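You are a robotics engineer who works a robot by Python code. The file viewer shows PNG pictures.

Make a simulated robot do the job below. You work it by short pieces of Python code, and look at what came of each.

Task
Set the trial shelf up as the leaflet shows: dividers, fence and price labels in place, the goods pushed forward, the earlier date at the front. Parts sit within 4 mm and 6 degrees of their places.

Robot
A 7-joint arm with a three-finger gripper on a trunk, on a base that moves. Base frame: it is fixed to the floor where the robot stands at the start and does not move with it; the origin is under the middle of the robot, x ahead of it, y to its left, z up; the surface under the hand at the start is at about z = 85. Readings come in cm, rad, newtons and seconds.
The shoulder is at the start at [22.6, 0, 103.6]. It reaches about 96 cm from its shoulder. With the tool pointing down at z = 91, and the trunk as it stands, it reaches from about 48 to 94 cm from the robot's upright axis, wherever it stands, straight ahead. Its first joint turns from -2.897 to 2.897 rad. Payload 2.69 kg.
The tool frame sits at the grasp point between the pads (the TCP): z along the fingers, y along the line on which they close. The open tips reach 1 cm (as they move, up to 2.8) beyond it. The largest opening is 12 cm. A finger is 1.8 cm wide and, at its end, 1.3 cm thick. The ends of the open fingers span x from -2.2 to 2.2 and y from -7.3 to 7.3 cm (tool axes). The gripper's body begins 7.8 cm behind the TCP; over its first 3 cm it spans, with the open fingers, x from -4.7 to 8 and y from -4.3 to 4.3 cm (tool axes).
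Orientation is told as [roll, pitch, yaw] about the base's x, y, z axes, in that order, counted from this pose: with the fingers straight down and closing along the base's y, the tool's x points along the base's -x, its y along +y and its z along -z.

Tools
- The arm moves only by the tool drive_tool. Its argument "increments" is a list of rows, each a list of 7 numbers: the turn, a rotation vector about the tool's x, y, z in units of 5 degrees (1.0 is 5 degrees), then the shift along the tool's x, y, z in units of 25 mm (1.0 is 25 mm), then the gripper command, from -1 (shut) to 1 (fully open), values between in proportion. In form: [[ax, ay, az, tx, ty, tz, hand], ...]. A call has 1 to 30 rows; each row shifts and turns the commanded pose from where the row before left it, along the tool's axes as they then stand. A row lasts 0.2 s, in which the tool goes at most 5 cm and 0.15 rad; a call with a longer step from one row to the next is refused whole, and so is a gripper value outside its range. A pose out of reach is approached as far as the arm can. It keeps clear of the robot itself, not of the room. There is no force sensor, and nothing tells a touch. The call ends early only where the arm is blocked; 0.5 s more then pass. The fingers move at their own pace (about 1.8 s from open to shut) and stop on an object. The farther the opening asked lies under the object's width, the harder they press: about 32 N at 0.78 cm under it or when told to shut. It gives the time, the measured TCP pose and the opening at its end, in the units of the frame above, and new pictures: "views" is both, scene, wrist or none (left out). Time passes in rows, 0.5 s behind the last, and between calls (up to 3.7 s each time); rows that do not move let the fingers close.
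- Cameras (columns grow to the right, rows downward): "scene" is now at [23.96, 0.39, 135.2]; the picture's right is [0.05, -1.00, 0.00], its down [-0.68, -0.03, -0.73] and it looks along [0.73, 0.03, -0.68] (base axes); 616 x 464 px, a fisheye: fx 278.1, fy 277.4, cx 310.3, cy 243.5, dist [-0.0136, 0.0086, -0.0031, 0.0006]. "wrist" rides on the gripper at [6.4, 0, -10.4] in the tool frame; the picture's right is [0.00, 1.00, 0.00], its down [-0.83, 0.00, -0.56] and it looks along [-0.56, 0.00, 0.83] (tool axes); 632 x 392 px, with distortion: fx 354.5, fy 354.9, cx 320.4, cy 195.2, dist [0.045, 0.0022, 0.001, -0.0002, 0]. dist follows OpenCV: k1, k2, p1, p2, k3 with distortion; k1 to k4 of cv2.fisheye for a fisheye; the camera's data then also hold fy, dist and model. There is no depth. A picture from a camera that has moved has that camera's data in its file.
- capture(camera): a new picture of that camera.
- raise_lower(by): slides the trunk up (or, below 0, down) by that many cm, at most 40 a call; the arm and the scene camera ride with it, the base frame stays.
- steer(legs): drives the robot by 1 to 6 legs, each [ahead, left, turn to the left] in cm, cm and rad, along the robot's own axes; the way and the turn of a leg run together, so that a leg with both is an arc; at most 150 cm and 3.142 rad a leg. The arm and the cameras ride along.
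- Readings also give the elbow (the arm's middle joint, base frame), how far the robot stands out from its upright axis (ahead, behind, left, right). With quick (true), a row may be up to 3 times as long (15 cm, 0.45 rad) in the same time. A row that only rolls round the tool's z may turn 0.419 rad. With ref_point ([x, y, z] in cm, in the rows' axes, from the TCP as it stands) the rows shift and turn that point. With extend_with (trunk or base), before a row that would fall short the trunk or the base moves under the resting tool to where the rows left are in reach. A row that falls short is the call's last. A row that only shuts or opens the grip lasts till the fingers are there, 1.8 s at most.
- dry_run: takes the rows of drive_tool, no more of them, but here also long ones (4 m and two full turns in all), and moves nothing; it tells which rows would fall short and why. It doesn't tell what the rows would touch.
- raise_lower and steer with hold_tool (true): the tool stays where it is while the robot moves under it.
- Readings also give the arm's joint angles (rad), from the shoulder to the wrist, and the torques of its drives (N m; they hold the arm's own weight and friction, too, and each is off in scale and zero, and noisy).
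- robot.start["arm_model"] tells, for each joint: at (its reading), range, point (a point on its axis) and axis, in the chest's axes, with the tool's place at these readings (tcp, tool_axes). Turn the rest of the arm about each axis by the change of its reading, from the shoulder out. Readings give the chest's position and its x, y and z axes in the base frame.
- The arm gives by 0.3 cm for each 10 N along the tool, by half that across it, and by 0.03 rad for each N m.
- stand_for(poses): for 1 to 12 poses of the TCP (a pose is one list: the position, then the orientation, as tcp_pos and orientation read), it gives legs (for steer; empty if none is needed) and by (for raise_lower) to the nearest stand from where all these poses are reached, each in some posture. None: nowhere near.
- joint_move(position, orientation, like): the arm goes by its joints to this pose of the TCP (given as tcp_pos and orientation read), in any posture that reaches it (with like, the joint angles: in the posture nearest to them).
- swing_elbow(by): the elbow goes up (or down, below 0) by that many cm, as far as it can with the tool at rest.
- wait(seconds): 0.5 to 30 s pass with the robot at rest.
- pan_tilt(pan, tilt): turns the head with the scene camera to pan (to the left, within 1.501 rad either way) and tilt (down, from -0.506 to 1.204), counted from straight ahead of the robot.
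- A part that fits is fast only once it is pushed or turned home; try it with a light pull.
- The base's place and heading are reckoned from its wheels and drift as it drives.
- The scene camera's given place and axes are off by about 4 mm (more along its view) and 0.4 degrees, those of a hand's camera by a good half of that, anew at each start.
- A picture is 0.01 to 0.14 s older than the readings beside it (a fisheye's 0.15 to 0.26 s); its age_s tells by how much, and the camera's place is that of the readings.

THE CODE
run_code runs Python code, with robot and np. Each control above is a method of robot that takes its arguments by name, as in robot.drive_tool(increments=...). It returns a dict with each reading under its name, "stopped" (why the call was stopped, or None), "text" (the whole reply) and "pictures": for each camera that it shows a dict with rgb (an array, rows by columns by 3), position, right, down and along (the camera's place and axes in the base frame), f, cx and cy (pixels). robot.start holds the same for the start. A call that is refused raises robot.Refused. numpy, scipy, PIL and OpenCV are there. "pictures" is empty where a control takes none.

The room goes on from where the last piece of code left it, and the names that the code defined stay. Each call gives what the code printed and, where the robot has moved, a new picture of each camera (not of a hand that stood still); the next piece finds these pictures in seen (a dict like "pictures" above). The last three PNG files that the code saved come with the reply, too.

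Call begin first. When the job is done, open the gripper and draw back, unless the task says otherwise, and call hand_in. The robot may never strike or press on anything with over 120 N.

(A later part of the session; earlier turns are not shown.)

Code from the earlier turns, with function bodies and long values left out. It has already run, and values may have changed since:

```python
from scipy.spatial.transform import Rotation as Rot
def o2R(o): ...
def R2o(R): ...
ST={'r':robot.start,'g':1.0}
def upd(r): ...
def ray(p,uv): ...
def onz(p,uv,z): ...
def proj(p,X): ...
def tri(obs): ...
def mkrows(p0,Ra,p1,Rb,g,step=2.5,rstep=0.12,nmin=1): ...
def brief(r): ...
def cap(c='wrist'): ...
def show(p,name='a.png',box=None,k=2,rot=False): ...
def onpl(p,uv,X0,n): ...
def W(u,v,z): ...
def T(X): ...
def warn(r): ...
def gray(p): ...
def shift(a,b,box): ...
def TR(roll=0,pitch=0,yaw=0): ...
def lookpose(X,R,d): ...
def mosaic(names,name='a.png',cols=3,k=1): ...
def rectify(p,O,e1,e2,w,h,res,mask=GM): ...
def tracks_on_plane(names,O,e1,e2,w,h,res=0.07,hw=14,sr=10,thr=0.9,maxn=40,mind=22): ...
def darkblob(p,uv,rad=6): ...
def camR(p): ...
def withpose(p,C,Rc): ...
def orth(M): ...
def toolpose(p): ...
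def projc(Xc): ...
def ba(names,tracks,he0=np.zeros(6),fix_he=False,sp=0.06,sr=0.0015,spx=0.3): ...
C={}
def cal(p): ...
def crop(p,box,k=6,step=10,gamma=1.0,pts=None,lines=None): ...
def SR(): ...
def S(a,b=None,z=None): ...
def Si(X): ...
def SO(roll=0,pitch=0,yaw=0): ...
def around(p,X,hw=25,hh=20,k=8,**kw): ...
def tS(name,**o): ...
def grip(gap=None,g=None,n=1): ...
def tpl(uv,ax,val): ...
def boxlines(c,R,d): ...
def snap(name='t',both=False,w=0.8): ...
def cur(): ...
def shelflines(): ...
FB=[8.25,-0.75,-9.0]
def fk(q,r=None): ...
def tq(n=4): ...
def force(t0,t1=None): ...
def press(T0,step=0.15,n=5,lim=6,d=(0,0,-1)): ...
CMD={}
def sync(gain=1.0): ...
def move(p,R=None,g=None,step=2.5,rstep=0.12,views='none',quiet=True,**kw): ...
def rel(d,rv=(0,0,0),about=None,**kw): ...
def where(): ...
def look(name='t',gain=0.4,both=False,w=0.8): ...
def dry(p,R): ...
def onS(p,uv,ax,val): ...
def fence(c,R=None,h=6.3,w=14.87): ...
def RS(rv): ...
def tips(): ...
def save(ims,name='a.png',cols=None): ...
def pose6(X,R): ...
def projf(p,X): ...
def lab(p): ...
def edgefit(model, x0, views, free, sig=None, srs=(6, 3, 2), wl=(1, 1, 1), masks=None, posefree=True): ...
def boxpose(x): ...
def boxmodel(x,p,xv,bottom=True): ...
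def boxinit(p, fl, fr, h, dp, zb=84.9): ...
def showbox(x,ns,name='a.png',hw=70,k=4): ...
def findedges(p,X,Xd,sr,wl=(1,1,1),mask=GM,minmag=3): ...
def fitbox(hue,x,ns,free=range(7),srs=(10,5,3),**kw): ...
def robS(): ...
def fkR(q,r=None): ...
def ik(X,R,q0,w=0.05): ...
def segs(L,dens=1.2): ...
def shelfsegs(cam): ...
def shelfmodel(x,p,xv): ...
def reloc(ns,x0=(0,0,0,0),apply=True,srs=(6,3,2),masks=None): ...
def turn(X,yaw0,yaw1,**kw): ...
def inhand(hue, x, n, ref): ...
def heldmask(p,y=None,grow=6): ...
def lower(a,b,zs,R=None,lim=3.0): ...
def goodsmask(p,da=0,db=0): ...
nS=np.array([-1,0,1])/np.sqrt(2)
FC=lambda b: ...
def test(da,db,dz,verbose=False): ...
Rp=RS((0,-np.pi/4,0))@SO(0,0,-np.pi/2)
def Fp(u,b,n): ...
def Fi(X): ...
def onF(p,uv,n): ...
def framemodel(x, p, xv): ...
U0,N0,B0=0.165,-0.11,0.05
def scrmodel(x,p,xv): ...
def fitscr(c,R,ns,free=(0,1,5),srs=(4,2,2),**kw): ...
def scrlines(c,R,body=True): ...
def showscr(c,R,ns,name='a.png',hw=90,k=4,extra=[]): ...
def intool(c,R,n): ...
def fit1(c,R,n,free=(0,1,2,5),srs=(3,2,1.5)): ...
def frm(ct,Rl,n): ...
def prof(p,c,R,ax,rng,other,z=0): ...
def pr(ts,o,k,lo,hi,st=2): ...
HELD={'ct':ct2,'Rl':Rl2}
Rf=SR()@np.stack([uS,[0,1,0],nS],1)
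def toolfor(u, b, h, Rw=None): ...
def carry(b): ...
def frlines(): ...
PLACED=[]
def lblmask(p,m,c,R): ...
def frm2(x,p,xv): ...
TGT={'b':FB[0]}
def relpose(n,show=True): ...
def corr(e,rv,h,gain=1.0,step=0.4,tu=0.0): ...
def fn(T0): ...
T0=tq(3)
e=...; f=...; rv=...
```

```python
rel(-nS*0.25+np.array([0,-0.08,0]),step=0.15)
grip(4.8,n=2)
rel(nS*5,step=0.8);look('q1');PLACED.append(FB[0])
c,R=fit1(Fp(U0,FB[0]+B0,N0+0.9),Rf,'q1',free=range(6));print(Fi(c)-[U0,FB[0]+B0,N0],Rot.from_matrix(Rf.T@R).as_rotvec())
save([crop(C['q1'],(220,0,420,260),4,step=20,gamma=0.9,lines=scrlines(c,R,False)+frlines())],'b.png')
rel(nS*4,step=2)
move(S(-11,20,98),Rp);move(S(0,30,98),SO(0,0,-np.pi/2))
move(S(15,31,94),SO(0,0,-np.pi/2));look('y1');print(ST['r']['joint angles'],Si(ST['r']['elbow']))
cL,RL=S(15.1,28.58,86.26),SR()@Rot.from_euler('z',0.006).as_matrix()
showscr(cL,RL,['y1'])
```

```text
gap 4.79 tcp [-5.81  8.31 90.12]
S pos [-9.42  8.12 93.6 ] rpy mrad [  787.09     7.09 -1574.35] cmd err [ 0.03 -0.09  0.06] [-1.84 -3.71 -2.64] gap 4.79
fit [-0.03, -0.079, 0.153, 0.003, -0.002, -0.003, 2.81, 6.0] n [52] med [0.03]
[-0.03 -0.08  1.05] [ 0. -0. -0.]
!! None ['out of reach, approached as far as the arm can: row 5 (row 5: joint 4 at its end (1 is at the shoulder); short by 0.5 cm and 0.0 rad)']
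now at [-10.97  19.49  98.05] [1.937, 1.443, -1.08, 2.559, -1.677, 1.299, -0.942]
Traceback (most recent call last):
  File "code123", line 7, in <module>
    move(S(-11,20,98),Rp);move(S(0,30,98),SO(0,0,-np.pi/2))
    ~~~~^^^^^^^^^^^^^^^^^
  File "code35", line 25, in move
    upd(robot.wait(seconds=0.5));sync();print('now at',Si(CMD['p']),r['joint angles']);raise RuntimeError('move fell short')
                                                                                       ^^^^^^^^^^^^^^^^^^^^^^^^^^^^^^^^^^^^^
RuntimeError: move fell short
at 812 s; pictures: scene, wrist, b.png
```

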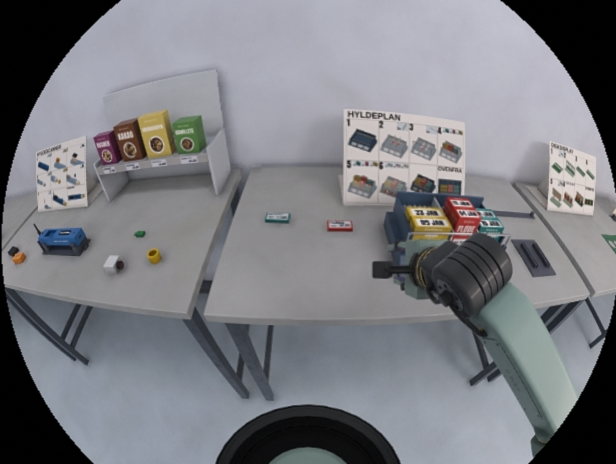

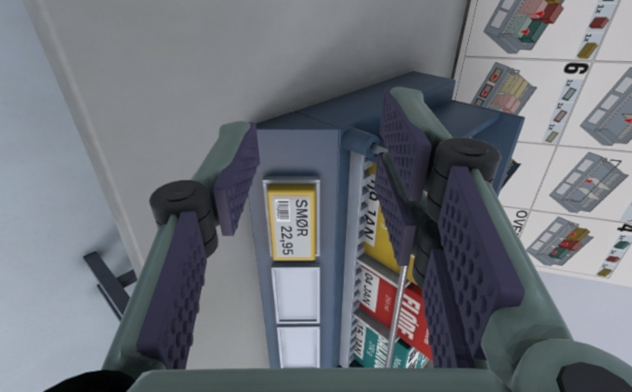

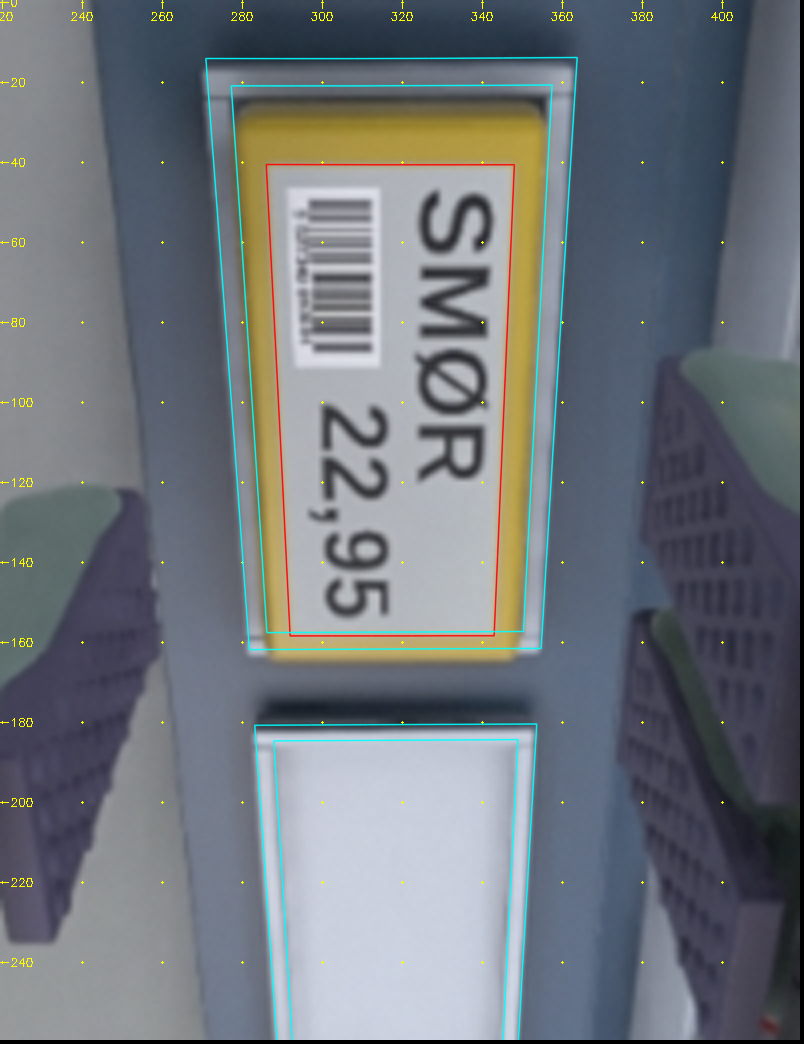

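```python
move(S(0,32,99),SO(0,0,-np.pi/2))
move(S(15.1,29.5,93),SO(0,0,-np.pi/2));look('y1');print(ST['r']['joint angles'],Si(ST['r']['elbow']))
cL,RL=S(15.1,28.58,86.26),SR()@Rot.from_euler('z',0.006).as_matrix()
cL,RL=fit1(cL,RL,'y1');print(Si(cL));intool(cL,RL,'y1')
showscr(cL,RL,['y1'])
```

```text
S pos [15.12 29.39 92.84] rpy mrad [   -3.44    -5.21 -1571.62] cmd err [ 0.02 -0.11 -0.16] [-5.21  3.44 -0.83] gap 4.79
[0.744, 1.794, -1.525, 1.236, -1.377, 1.689, -1.065] [-17.38  15.74 111.6 ]
fit [-0.056, 0.032, 0.04, 0.0, 0.0, -0.001, 2.81, 6.0] n [52] med [0.04]
[15.04 28.61 86.3 ]
label top centre in tool [-0.75 -0.06  6.54] rot mrad [-3.5  5.2 -6.1]
at 817 s; pictures: scene, wrist, a.png
```

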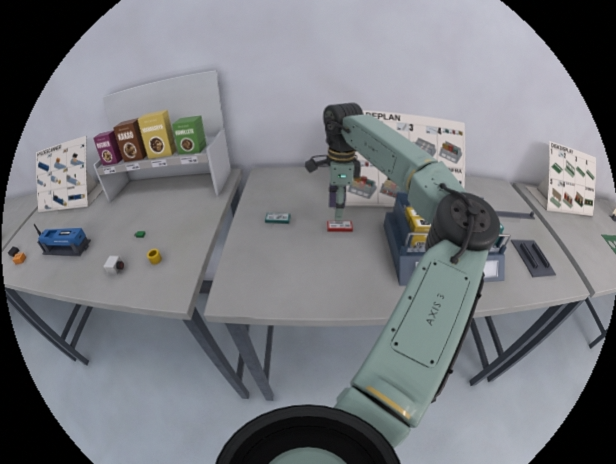

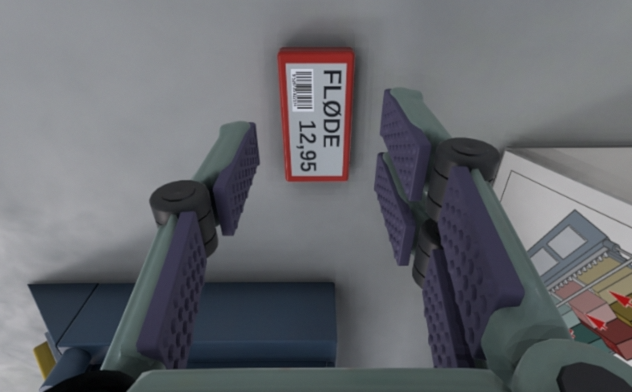

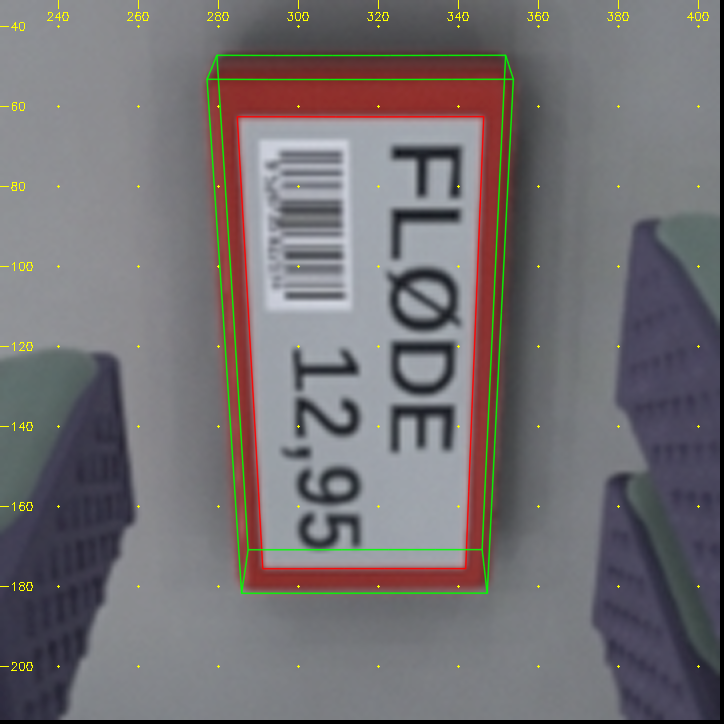

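```python
def picklabel(cL,RL):
    yw=Rot.from_matrix(SR().T@RL).as_rotvec()[2];s=Si(cL);Rg=SO(0,0,-np.pi/2+yw)
    move(S(s[0],s[1],89.8),Rg,step=1);look('y4')
    c,R=fit1(cL,RL,'y4');print(Si(c));intool(c,R,'y4');s=Si(c)
    move(S(s[0],s[1],88.45),Rg,step=0.5);look('y5')
    c,R=fit1(c,R,'y5');print(Si(c));ct,Rl=intool(c,R,'y5')
    assert abs(ct[0])<0.4 and abs(ct[1])<0.3 and abs(ct[2]-2.2)<0.3
    rel(SR().T@CMD['R']@(ct-[0.03,0.02,2.13]),step=0.2)
    grip(3.8);grip(2.85,n=2);look('y6',0)
    c,R=fit1(c,R,'y6',free=range(6));print(Si(c));ct,Rl=intool(c,R,'y6')
    rel((0,0,2.0),step=0.4);look('y7')
    c2,R2=fit1(*frm(ct,Rl,'y7'),'y7',free=range(6));ct2,Rl2=intool(c2,R2,'y7')
    HELD.update(ct=ct2,Rl=Rl2)
    save([crop(C['y6'],(200,0,450,280),3,step=20,gamma=0.9,lines=scrlines(c,R)),crop(C['y7'],(200,0,450,280),3,step=20,gamma=0.9,lines=scrlines(c2,R2))],'b.png',cols=2)
picklabel(cL,RL)
```

```text
S pos [15.05 28.54 89.71] rpy mrad [   -3.64     0.66 -1567.21] cmd err [ 0.01 -0.08 -0.09] [ 0.64  3.64 -1.65] gap 4.79
fit [-0.043, -0.015, -0.049, 0.0, 0.0, -0.002, 2.81, 6.0] n [52] med [0.05]
[15.   28.6  86.25]
label top centre in tool [ 0.06 -0.04  3.46] rot mrad [-3.6 -0.7 -0. ]
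S pos [15.04 28.63 88.34] rpy mrad [   -3.35     0.05 -1566.24] cmd err [ 0.04  0.03 -0.11] [ 0.04  3.35 -0.68] gap 4.79
fit [0.095, 0.072, 0.014, 0.0, 0.0, 0.001, 2.81, 6.0] n [52] med [0.05]
[15.1  28.67 86.26]
label top centre in tool [0.04 0.06 2.07] rot mrad [-3.3 -0.1  0.3]
gap 3.86 tcp [15.15 28.63 88.41]
gap 3.58 tcp [15.15 28.63 88.41]
S pos [15.01 28.56 88.43] rpy mrad [   -4.31     0.32 -1566.62] cmd err [-0.05 -0.06 -0.03] [ 0.29  2.98 -0.78] gap 3.58
fit [-0.065, -0.079, -0.03, -0.001, 0.002, 0.002, 2.81, 6.0] n [52] med [0.03]
[15.03 28.59 86.23]
label top centre in tool [0.03 0.03 2.19] rot mrad [-2.2 -1.1 -2.1]
S pos [15.   28.59 90.43] rpy mrad [   -2.63     0.85 -1567.02] cmd err [-0.05 -0.03 -0.03] [ 0.83  1.29 -1.19] gap 3.58
fit [0.0, 0.001, 0.001, 0.0, -0.0, -0.0, 2.81, 6.0] n [52] med [0.03]
label top centre in tool [0.03 0.03 2.19] rot mrad [-2.7 -1.  -2.1]
at 825 s; pictures: scene, wrist, b.png
```

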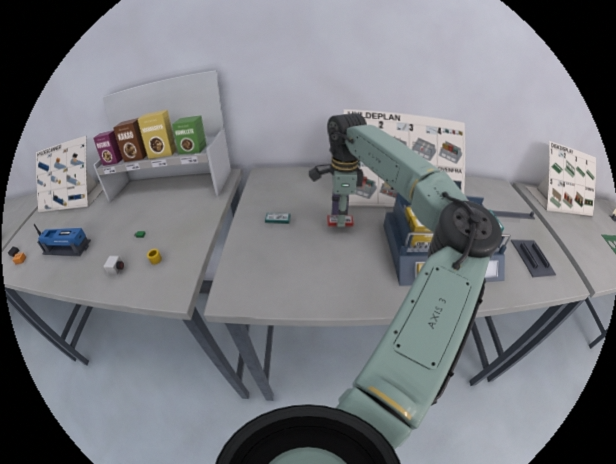

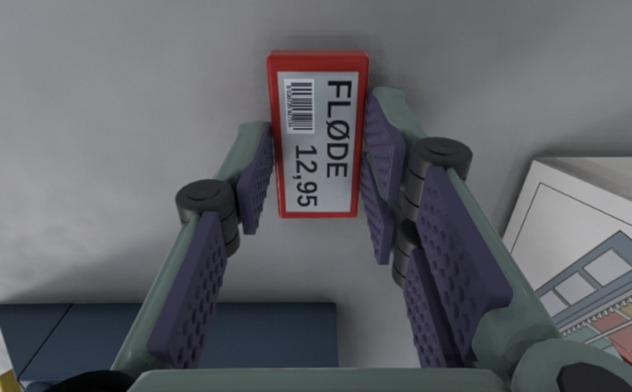

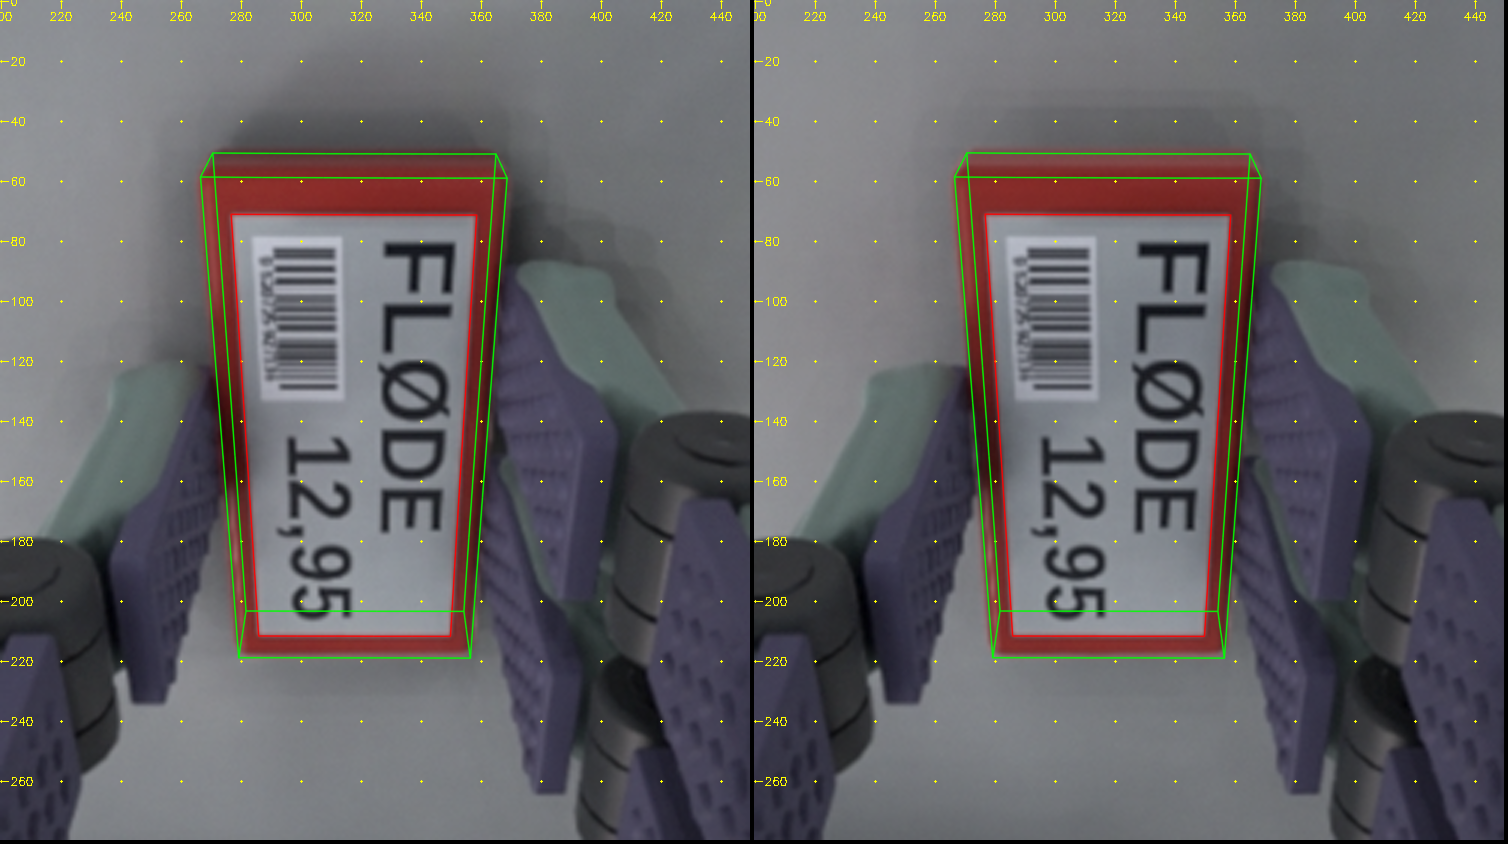

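```python
def carry(b):
    s=Si(CMD['p']);move(S(s[0],s[1],95),step=1.5)
    move(S(-6,30,97),SO(0,0,-np.pi/2),step=2.0)
    t,Rt=toolfor(0,b,7.5);move(S(Si(t)[0],13,Si(t)[2]),Rt,step=2.0,rstep=0.08);move(t,Rt,step=2.0);look('t')
    t,Rt=toolfor(0,b,2.5);move(t,Rt,step=1.0)
TGT['b']=FB[1];carry(FB[1]);look('p1')
e,rv=relpose('p1')
corr(e,rv*0,1.0,0.6);look('p2',0);e,rv=relpose('p2')
corr(e,rv*0,0.3,0.7);look('p3',0);e,rv=relpose('p3')
save([crop(C['p1'],(220,0,420,370),3,step=20,gamma=0.9,lines=frlines()),crop(C['p3'],(240,0,400,280),4,step=20,gamma=0.9)],'b.png')
```

```text
S pos [-11.33  -0.72  95.63] rpy mrad [  778.55     1.55 -1571.35] cmd err [0.08 0.01 0.  ] [-0.65  4.18  0.26] gap 3.58
S pos [-7.79 -0.64 92.03] rpy mrad [  786.21     2.21 -1570.82] cmd err [ 0.09  0.09 -0.06] [ 0.01 -3.47  0.77] gap 3.58
fit [-0.001, -0.014, -0.054, -0.004, 0.002, 0.0, 2.81, 6.0] n [52] med [0.03]
label top centre in tool [0.01 0.03 2.25] rot mrad [-0.4 -4.8 -2.3]
fit [-0.035, 0.071, 0.046, -0.0] n [32] med [0.07]
>> label bottom vs rim (u,b,n) [0.06 0.02 2.27] rot mrad (u,b,n) [-3.3 -1.2  0.4]
S pos [-6.88 -0.76 91.12] rpy mrad [  787.44     3.08 -1571.37] cmd err [ 0.09 -0.05 -0.02] [ 0.88 -3.32 -0.09] gap 3.58
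fit [-0.001, -0.014, -0.054, -0.004, 0.002, 0.0, 2.81, 6.0] n [52] med [0.04]
label top centre in tool [0.01 0.03 2.25] rot mrad [-0.5 -5.  -2.3]
fit [0.002, -0.005, -0.063, 0.0] n [34] med [0.04]
>> label bottom vs rim (u,b,n) [0.03 0.01 1.06] rot mrad (u,b,n) [-3.3 -2.6 -0.1]
S pos [-6.43 -0.73 90.6 ] rpy mrad [  786.59     2.42 -1571.29] cmd err [ 0.01 -0.01  0.01] [ 0.21 -2.46 -0.  ] gap 3.58
fit [-0.001, -0.016, -0.058, -0.005, 0.002, 0.0, 2.81, 6.0] n [52] med [0.04]
label top centre in tool [0.01 0.03 2.25] rot mrad [-0.6 -5.7 -2.4]
fit [-0.048, 0.053, -0.032, -0.0] n [41] med [0.06]
>> label bottom vs rim (u,b,n) [0.03 0.01 0.32] rot mrad (u,b,n) [-4.3 -1.7  0.1]
at 840 s; pictures: scene, wrist, b.png
```

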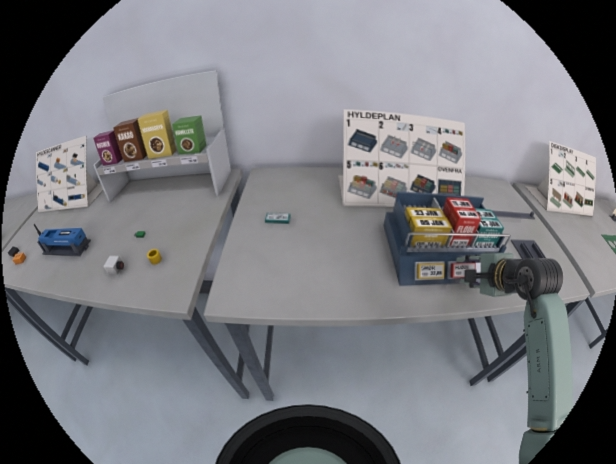

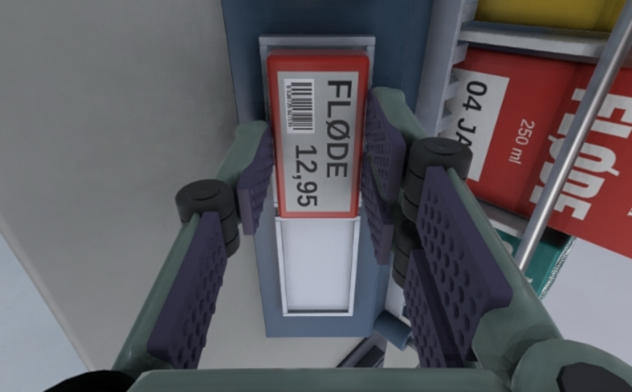

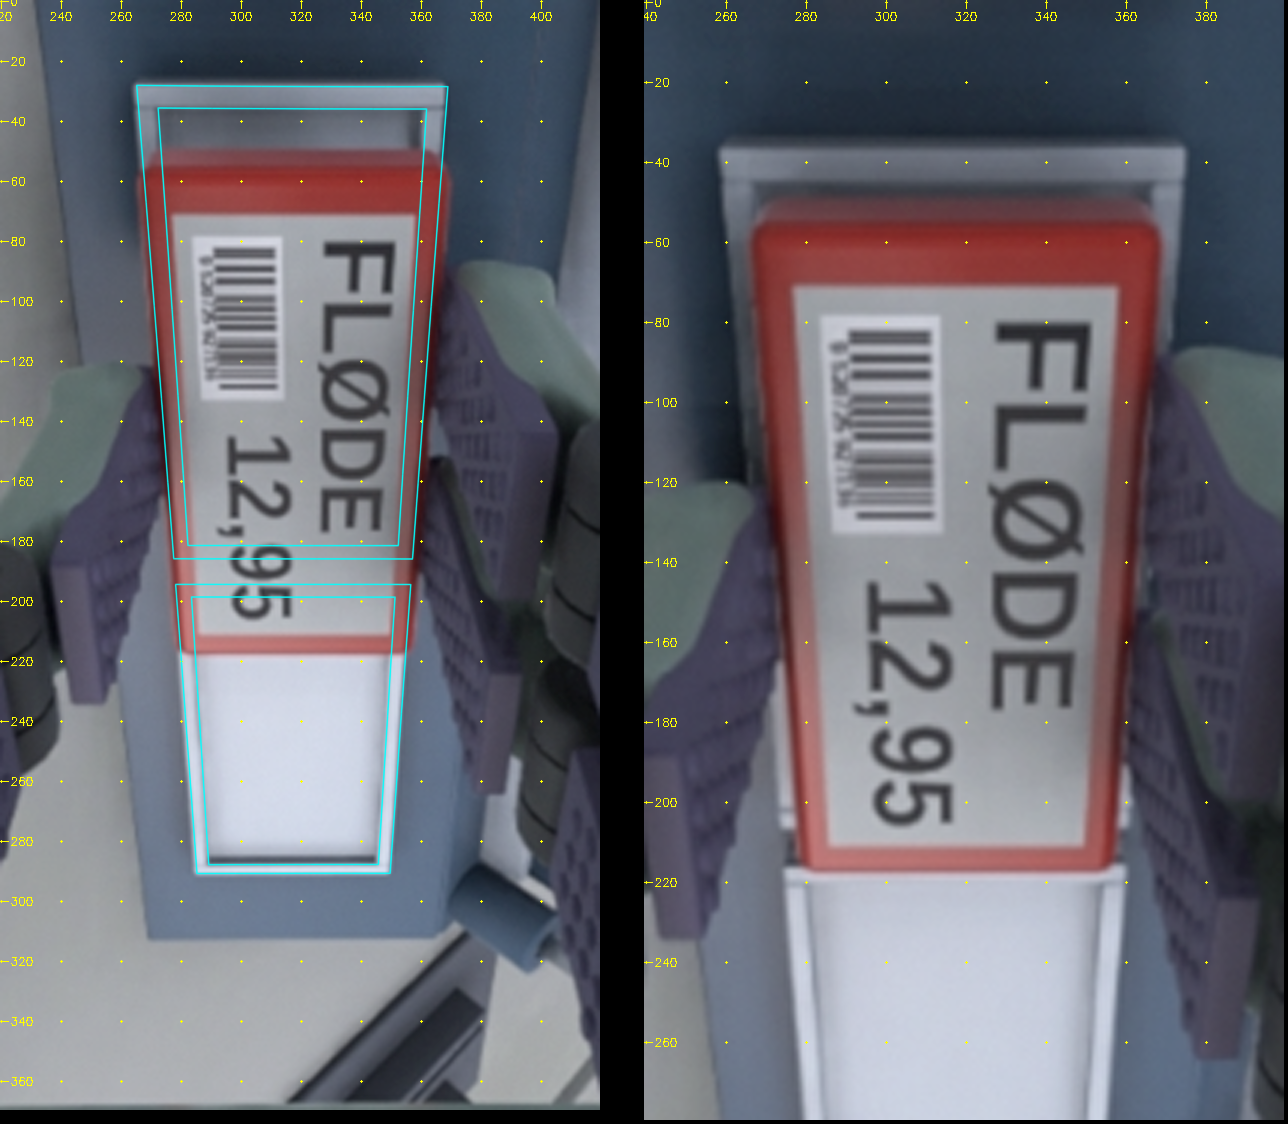

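```python
import io,contextlib
def rp(n):
    s=io.StringIO()
    with contextlib.redirect_stdout(s):
        look(n,0,w=0.5);e,rv=relpose(n)
    print([l for l in s.getvalue().splitlines() if l.startswith('>>')][0]);return e,rv
def fq(T0):
    s=io.StringIO()
    with contextlib.redirect_stdout(s): f=fn(T0)
    print('   force (u,b,n)',np.round(f,2));return f
T0=tq(3)
for h in (0.1,-0.1,-0.22,-0.34):
    corr(e,rv*0,h,0.6,step=0.15);e,rv=rp('p5');f=fq(T0)
    if f[2]>1.5: break
save([crop(C[n],(240,20,400,260),4,step=20,gamma=0.9) for n in ('p3','p5')],'b.png')
```

```text
>> label bottom vs rim (u,b,n) [-0.02  0.03  0.04] rot mrad (u,b,n) [-4.8  0.7  0.1]
   force (u,b,n) [ 0.21 -0.05 -0.03]
>> label bottom vs rim (u,b,n) [-0.03 -0.2  -0.04] rot mrad (u,b,n) [-3.6 -0.1  0.2]
   force (u,b,n) [ 0.14 -0.14 -0.28]
>> label bottom vs rim (u,b,n) [-0.02  0.04 -0.27] rot mrad (u,b,n) [-5.7  1.1  0.3]
   force (u,b,n) [-0.16 -1.72 -0.48]
>> label bottom vs rim (u,b,n) [-0.   -0.   -0.25] rot mrad (u,b,n) [-7.6  0.9  0.2]
   force (u,b,n) [-0.79 -1.23  1.34]
at 845 s; pictures: scene, wrist, b.png
```

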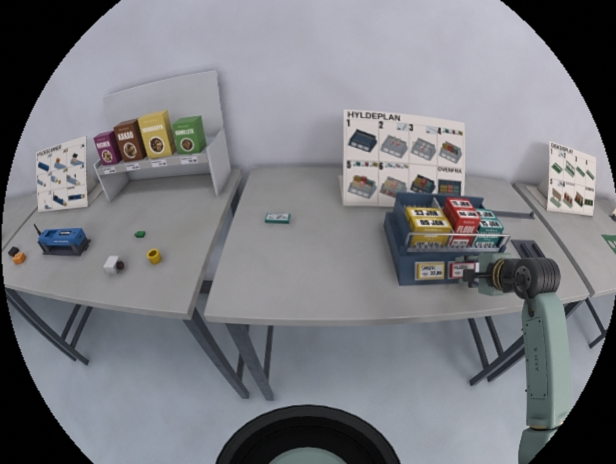

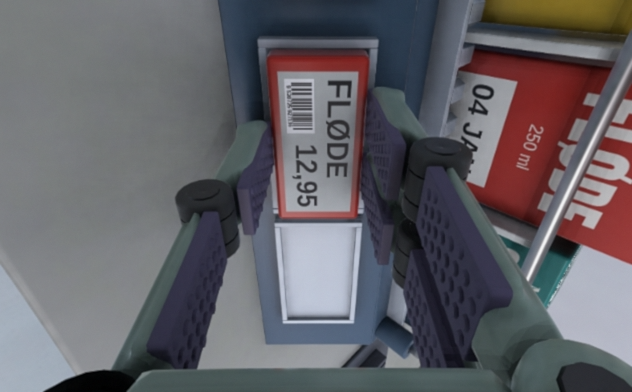

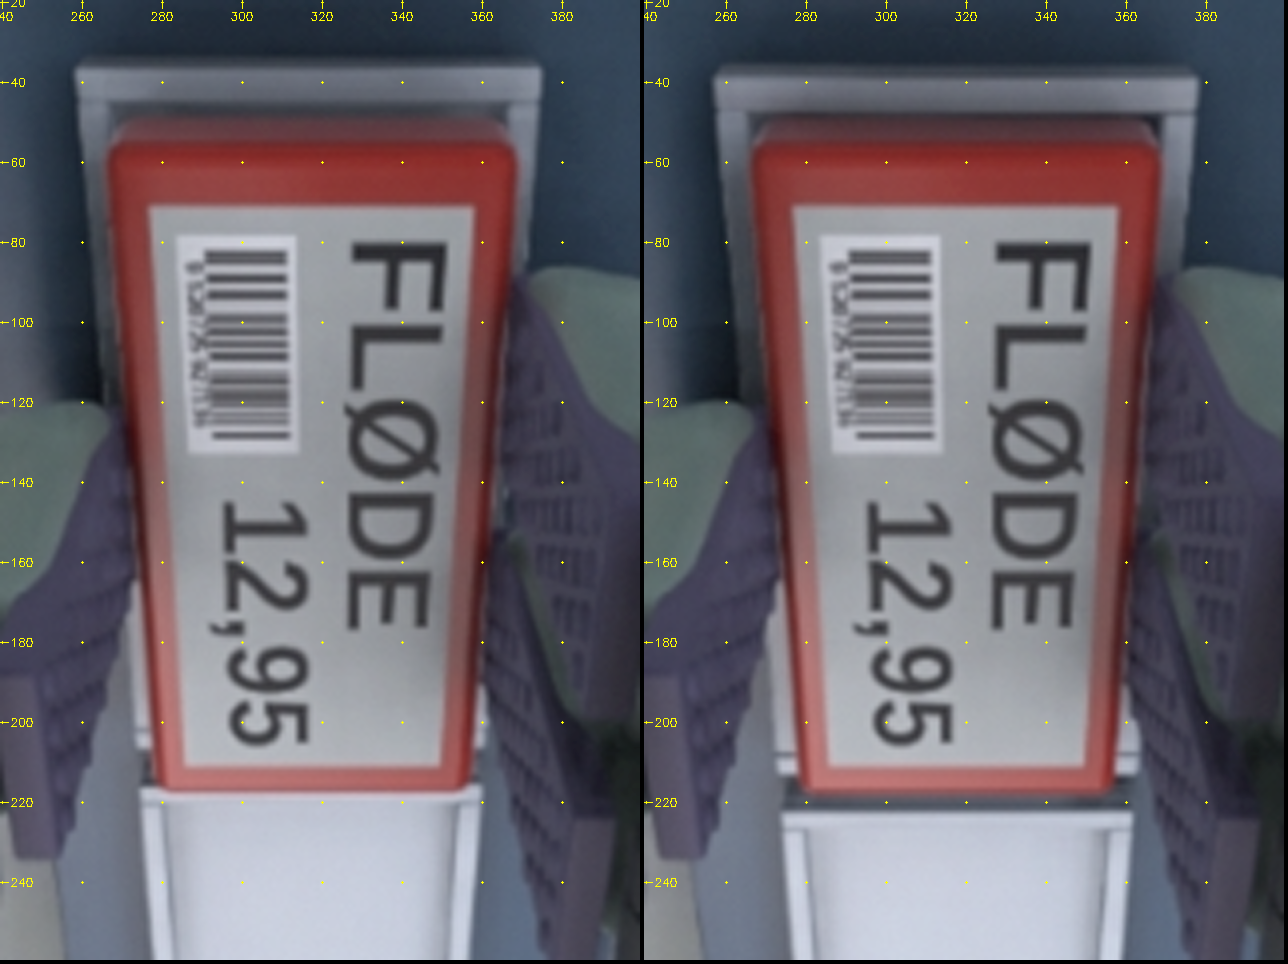

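```python
def home(T0):
    k=0
    for i in range(6):
        rel(-nS*0.1,step=0.15);k+=1;e,rv=rp('p8');f=fq(T0)
        if f[2]>9.5: break
    rel(nS*(0.1*k+0.05),step=0.2);e,rv=rp('p9');f=fq(T0);k=0
    for i in range(3):
        rel(nS*0.1,step=0.15);k+=1;e,rv=rp('p9');f=fq(T0)
        if e[2]>-0.15 or f[2]<-2.3: break
    rel(-nS*(0.1*k+0.05),step=0.15);e,rv=rp('p9');f=fq(T0)
home(T0)
```

```text
>> label bottom vs rim (u,b,n) [-0.01 -0.   -0.25] rot mrad (u,b,n) [-7.6  1.4  0.3]
   force (u,b,n) [ 0.11 -1.48  2.27]
>> label bottom vs rim (u,b,n) [-0.   -0.   -0.25] rot mrad (u,b,n) [-7.6  0.5  0.3]
   force (u,b,n) [ 0.74 -1.77  4.51]
>> label bottom vs rim (u,b,n) [-0.   -0.   -0.25] rot mrad (u,b,n) [-6.8  0.7  0.5]
   force (u,b,n) [ 0.2  -0.26  7.29]
>> label bottom vs rim (u,b,n) [-0.    0.   -0.23] rot mrad (u,b,n) [-5.8  0.1  0.3]
   force (u,b,n) [ 3.2 -2.1  8.5]
>> label bottom vs rim (u,b,n) [-0.    0.01 -0.23] rot mrad (u,b,n) [-5.5  0.1  0.3]
   force (u,b,n) [ 0.54 -1.48  9.6 ]
>> label bottom vs rim (u,b,n) [-0.    0.01 -0.23] rot mrad (u,b,n) [-5.3  0.3  0.3]
   force (u,b,n) [ 0.55 -1.84  2.07]
>> label bottom vs rim (u,b,n) [-0.    0.01 -0.23] rot mrad (u,b,n) [-5.4  0.2  0.2]
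   force (u,b,n) [ 0.47 -1.88 -0.44]
>> label bottom vs rim (u,b,n) [-0.    0.   -0.23] rot mrad (u,b,n) [-6.1  0.6  0.2]
   force (u,b,n) [ 0.33 -1.9  -2.69]
>> label bottom vs rim (u,b,n) [-0.   -0.   -0.25] rot mrad (u,b,n) [-7.1 -0.5  0.7]
   force (u,b,n) [ 3.13 -0.8   1.76]
at 854 s; pictures: scene, wrist
```

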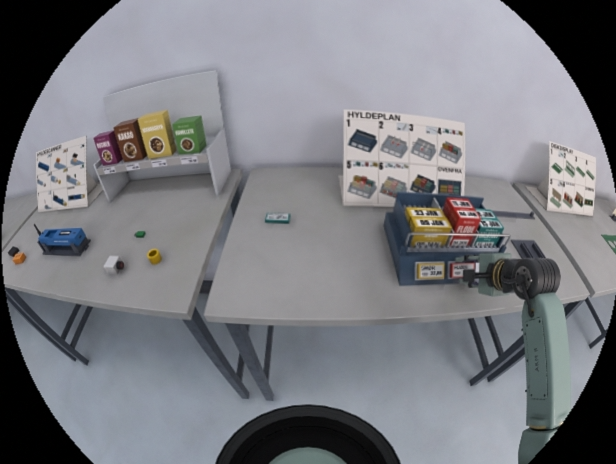

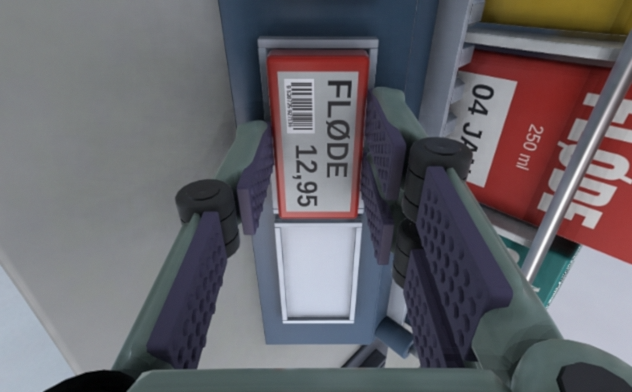

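```python
grip(4.8,n=2)
rel(nS*5,step=0.8);look('q2');PLACED.append(FB[1])
c,R=fit1(Fp(U0,FB[1]+B0,N0+0.9),Rf,'q2',free=range(6));print(Fi(c)-[U0,FB[1]+B0,N0],Rot.from_matrix(Rf.T@R).as_rotvec())
save([crop(C['q2'],(220,0,420,260),4,step=20,gamma=0.9)],'b.png')
rel(nS*3,step=2)
move(S(-11,12,97),Rp);move(S(-2,32,99),SO(0,0,-np.pi/2))
move(S(18,48,93),SO(0,0,-np.pi/2));look('y1');print(ST['r']['joint angles'],Si(ST['r']['elbow']))
save([crop(C['y1'],(200,0,450,280),3,step=20,gamma=0.9)],'a.png')
```

```text
gap 4.87 tcp [-5.88 -0.71 90.1 ]
S pos [-9.54 -0.72 93.62] rpy mrad [  785.4      0.69 -1572.81] cmd err [-0.   -0.07 -0.08] [-1.51 -1.27 -1.52] gap 4.87
fit [-0.109, -0.013, 0.212, 0.005, 0.006, 0.001, 2.81, 6.0] n [52] med [0.04]
[-0.11 -0.01  1.11] [0.   0.01 0.  ]
S pos [17.91 47.85 92.9 ] rpy mrad [    3.22    -1.98 -1572.35] cmd err [-0.09 -0.15 -0.1 ] [-1.98 -3.22 -1.55] gap 4.87
[0.349, 1.819, -1.606, 1.035, -1.344, 1.667, -0.88] [-11.69  28.05 112.34]
at 865 s; pictures: scene, wrist, b.png, a.png
```

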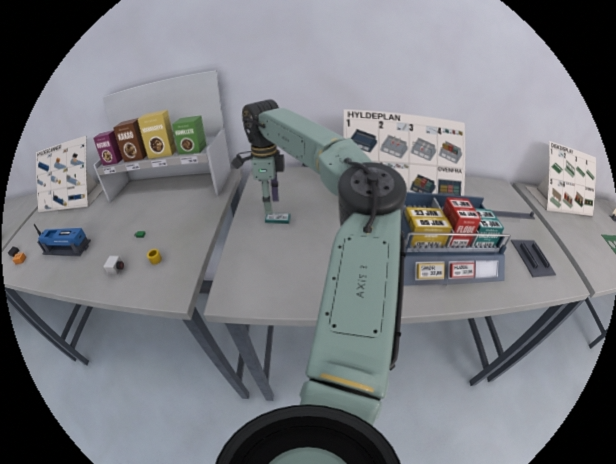

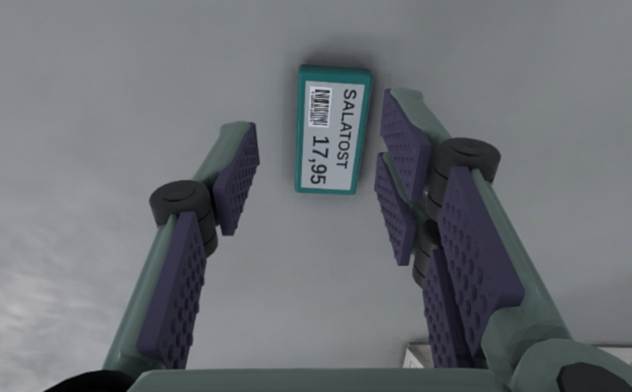

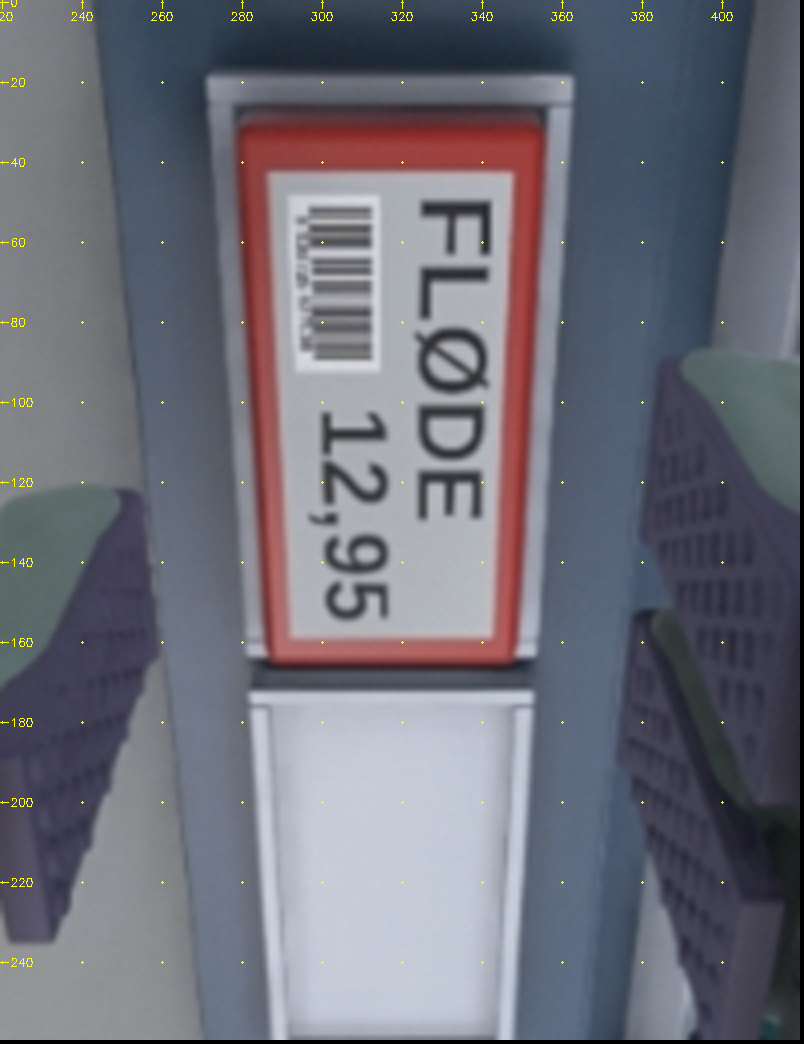

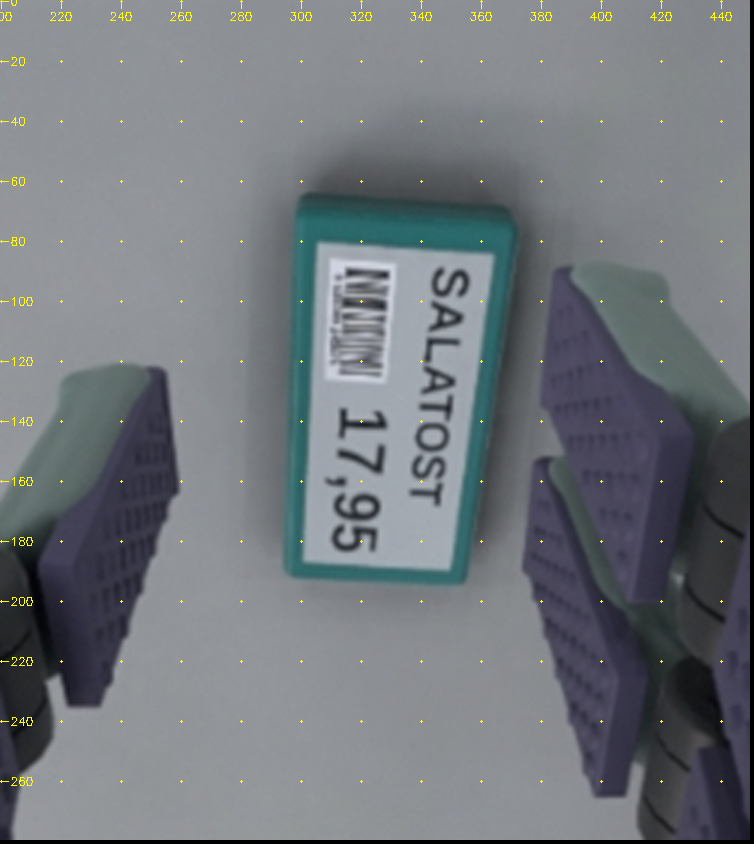

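```python
Q=np.array([onS(C['y1'],uv,2,86.26) for uv in ((305.3,80.3),(300.5,187),(349.5,189.5),(364.5,84))]);print(Q)
d=(Q[0]+Q[3]-Q[1]-Q[2]);yw=np.arctan2(-d[0],d[1])
cL,RL=S(Q.mean(0)),SR()@Rot.from_euler('z',yw).as_matrix()
cL,RL=fit1(cL,RL,'y1');print(Si(cL),yw);intool(cL,RL,'y1')
picklabel(cL,RL)
```

```text
[[17.37 49.27 86.26]
 [16.98 43.29 86.26]
 [19.77 43.12 86.26]
 [20.18 49.1  86.26]]
fit [0.001, -0.01, -0.007, 0.0, 0.0, 0.001, 2.81, 6.0] n [52] med [0.05]
[18.58 46.19 86.25] -0.06718995146214413
label top centre in tool [-1.65  0.64  6.65] rot mrad [ 3.3  1.9 64.3]
S pos [18.65 46.33 89.75] rpy mrad [    1.74     5.81 -1629.05] cmd err [ 0.07  0.14 -0.05] [ 5.69 -2.09  7.59] gap 4.87
fit [0.066, 0.112, 0.019, 0.0, 0.0, 0.001, 2.81, 6.0] n [52] med [0.05]
[18.65 46.29 86.27]
label top centre in tool [-0.05 -0.    3.48] rot mrad [ 1.7 -5.8  7. ]
S pos [18.6  46.25 88.39] rpy mrad [    2.38    -2.97 -1638.42] cmd err [-0.05 -0.04 -0.06] [-3.13 -2.18 -1.78] gap 4.87
fit [-0.027, -0.124, -0.083, 0.0, 0.0, -0.001, 2.81, 6.0] n [52] med [0.04]
[18.61 46.17 86.19]
label top centre in tool [-0.07  0.01  2.2 ] rot mrad [ 2.4  3.  -1.6]
gap 3.83 tcp [18.67 46.29 88.3 ]
gap 3.62 tcp [18.67 46.29 88.32]
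S pos [18.55 46.22 88.39] rpy mrad [   -6.      -3.11 -1638.44] cmd err [-0.07  0.04  0.04] [-1.45  7.06 -1.1 ] gap 3.62
fit [-0.049, 0.081, 0.089, -0.004, 0.014, 0.0, 2.81, 6.0] n [52] med [0.04]
[18.57 46.26 86.28]
label top centre in tool [0.04 0.03 2.12] rot mrad [ 8.4 -0.5 -2.1]
S pos [18.64 46.17 90.26] rpy mrad [   -5.93    -4.27 -1638.63] cmd err [ 0.02 -0.01 -0.1 ] [-2.61  7.07 -1.3 ] gap 3.62
fit [-0.0, 0.0, 0.001, 0.0, -0.0, -0.0, 2.81, 6.0] n [52] med [0.03]
label top centre in tool [0.04 0.03 2.11] rot mrad [ 8.1 -0.1 -2.1]
at 874 s; pictures: scene, wrist, b.png
```

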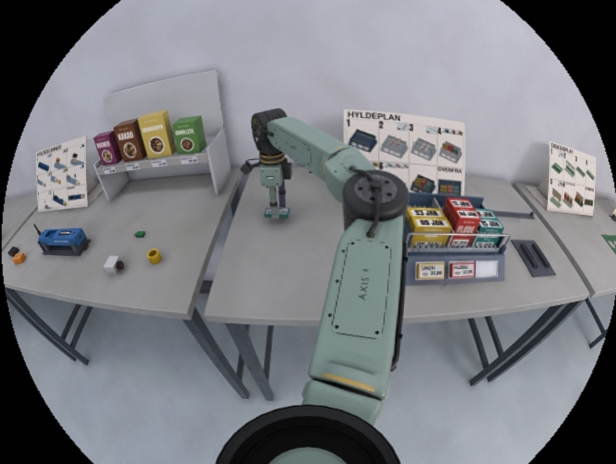

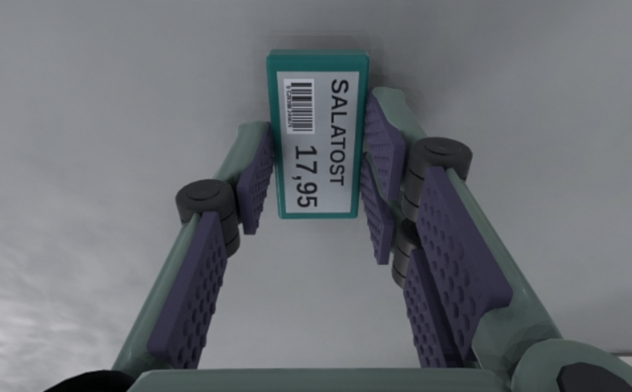

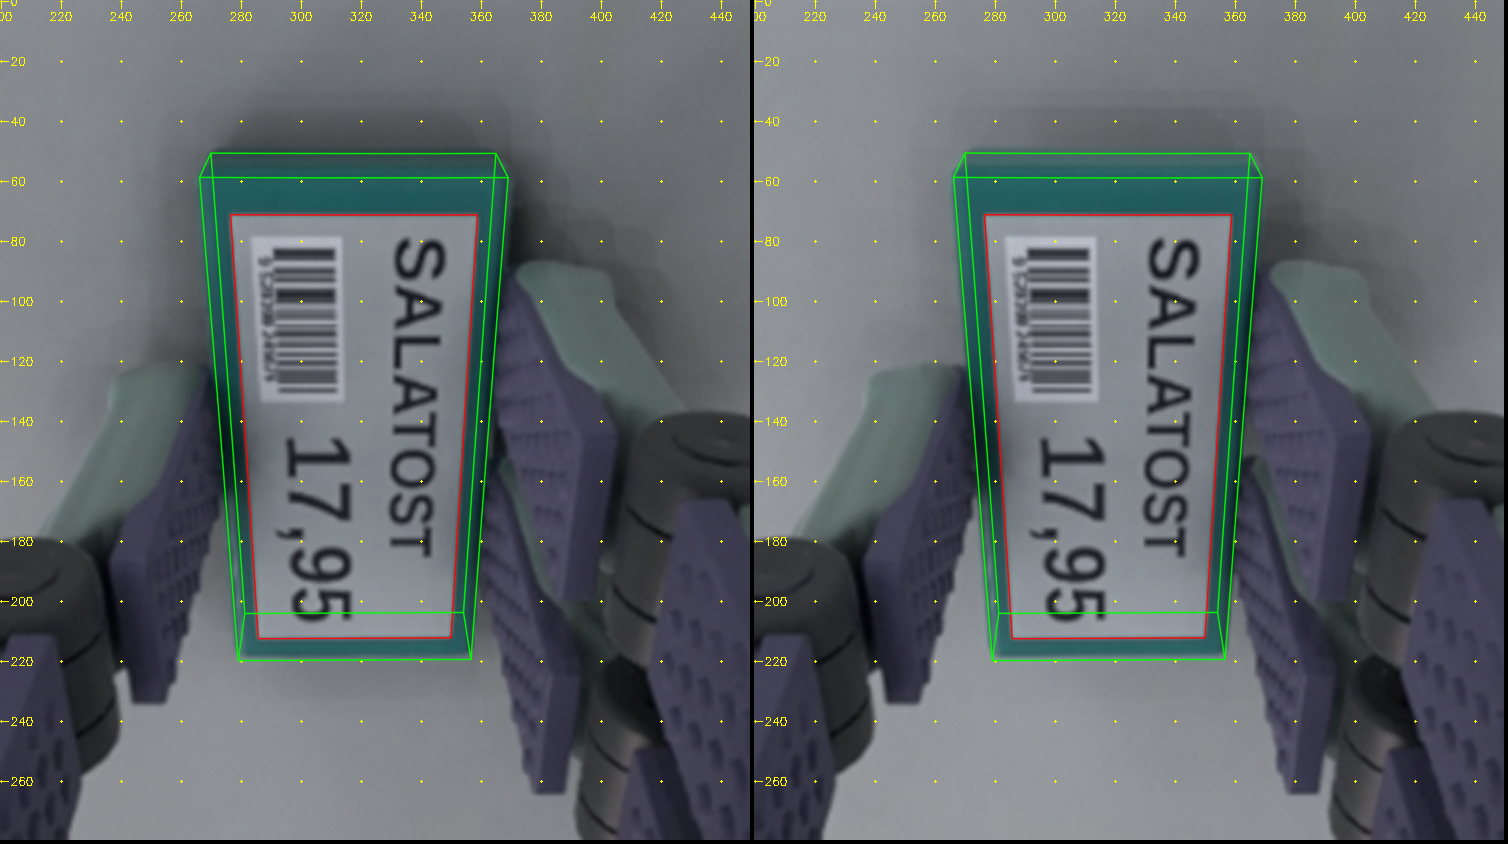

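```python
C['redseat']=C['p9']
TGT['b']=FB[2];carry(FB[2]);look('p1')
e,rv=relpose('p1')
corr(e,rv*0,1.0,0.6);look('p2',0);e,rv=relpose('p2')
corr(e,rv*0,0.3,0.7);look('p3',0);e,rv=relpose('p3')
save([crop(C['p1'],(220,0,420,370),3,step=20,gamma=0.9,lines=frlines()),crop(C['p3'],(240,0,400,280),4,step=20,gamma=0.9)],'b.png')
```

```text
S pos [-11.28  -9.    95.42] rpy mrad [  788.85     4.16 -1570.22] cmd err [ 0.09 -0.01 -0.13] [2.64 4.59 2.01] gap 3.62
S pos [-7.67 -9.09 91.94] rpy mrad [  796.12     3.55 -1567.56] cmd err [ 0.17 -0.1  -0.08] [ 2.03 -2.67  4.65] gap 3.62
fit [-0.002, -0.005, -0.031, 0.0, -0.004, 0.0, 2.81, 6.0] n [52] med [0.05]
label top centre in tool [0.04 0.03 2.15] rot mrad [ 4.3  0.2 -2.5]
fit [-0.067, 0.006, -0.009, -0.0] n [16] med [0.16]
>> label bottom vs rim (u,b,n) [ 0.14 -0.08  2.29] rot mrad (u,b,n) [ 5.  -6.4  2.1]
S pos [-6.9  -8.98 91.03] rpy mrad [  795.32     3.16 -1568.04] cmd err [0.03 0.01 0.02] [ 0.83 -0.8   2.31] gap 3.62
fit [-0.001, -0.006, -0.034, 0.0, -0.003, 0.001, 2.81, 6.0] n [52] med [0.04]
label top centre in tool [0.04 0.03 2.15] rot mrad [ 4.6  0.1 -2.6]
fit [-0.053, 0.025, -0.026, -0.0] n [18] med [0.24]
>> label bottom vs rim (u,b,n) [0.04 0.05 1.08] rot mrad (u,b,n) [ 4.2 -5.4  2.1]
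S pos [-6.31 -9.05 90.51] rpy mrad [  796.45     3.37 -1569.09] cmd err [ 0.08 -0.02  0.07] [ 1.04 -1.94  1.26] gap 3.62
fit [-0.002, -0.006, -0.034, -0.0, -0.004, 0.0, 2.81, 6.0] n [52] med [0.04]
label top centre in tool [0.04 0.03 2.15] rot mrad [ 4.2 -0.2 -2.5]
fit [0.011, 0.02, -0.043, -0.0] n [23] med [0.26]
>> label bottom vs rim (u,b,n) [ 0.02 -0.    0.3 ] rot mrad (u,b,n) [ 3.3 -6.9  1.3]
at 891 s; pictures: scene, wrist, b.png
```

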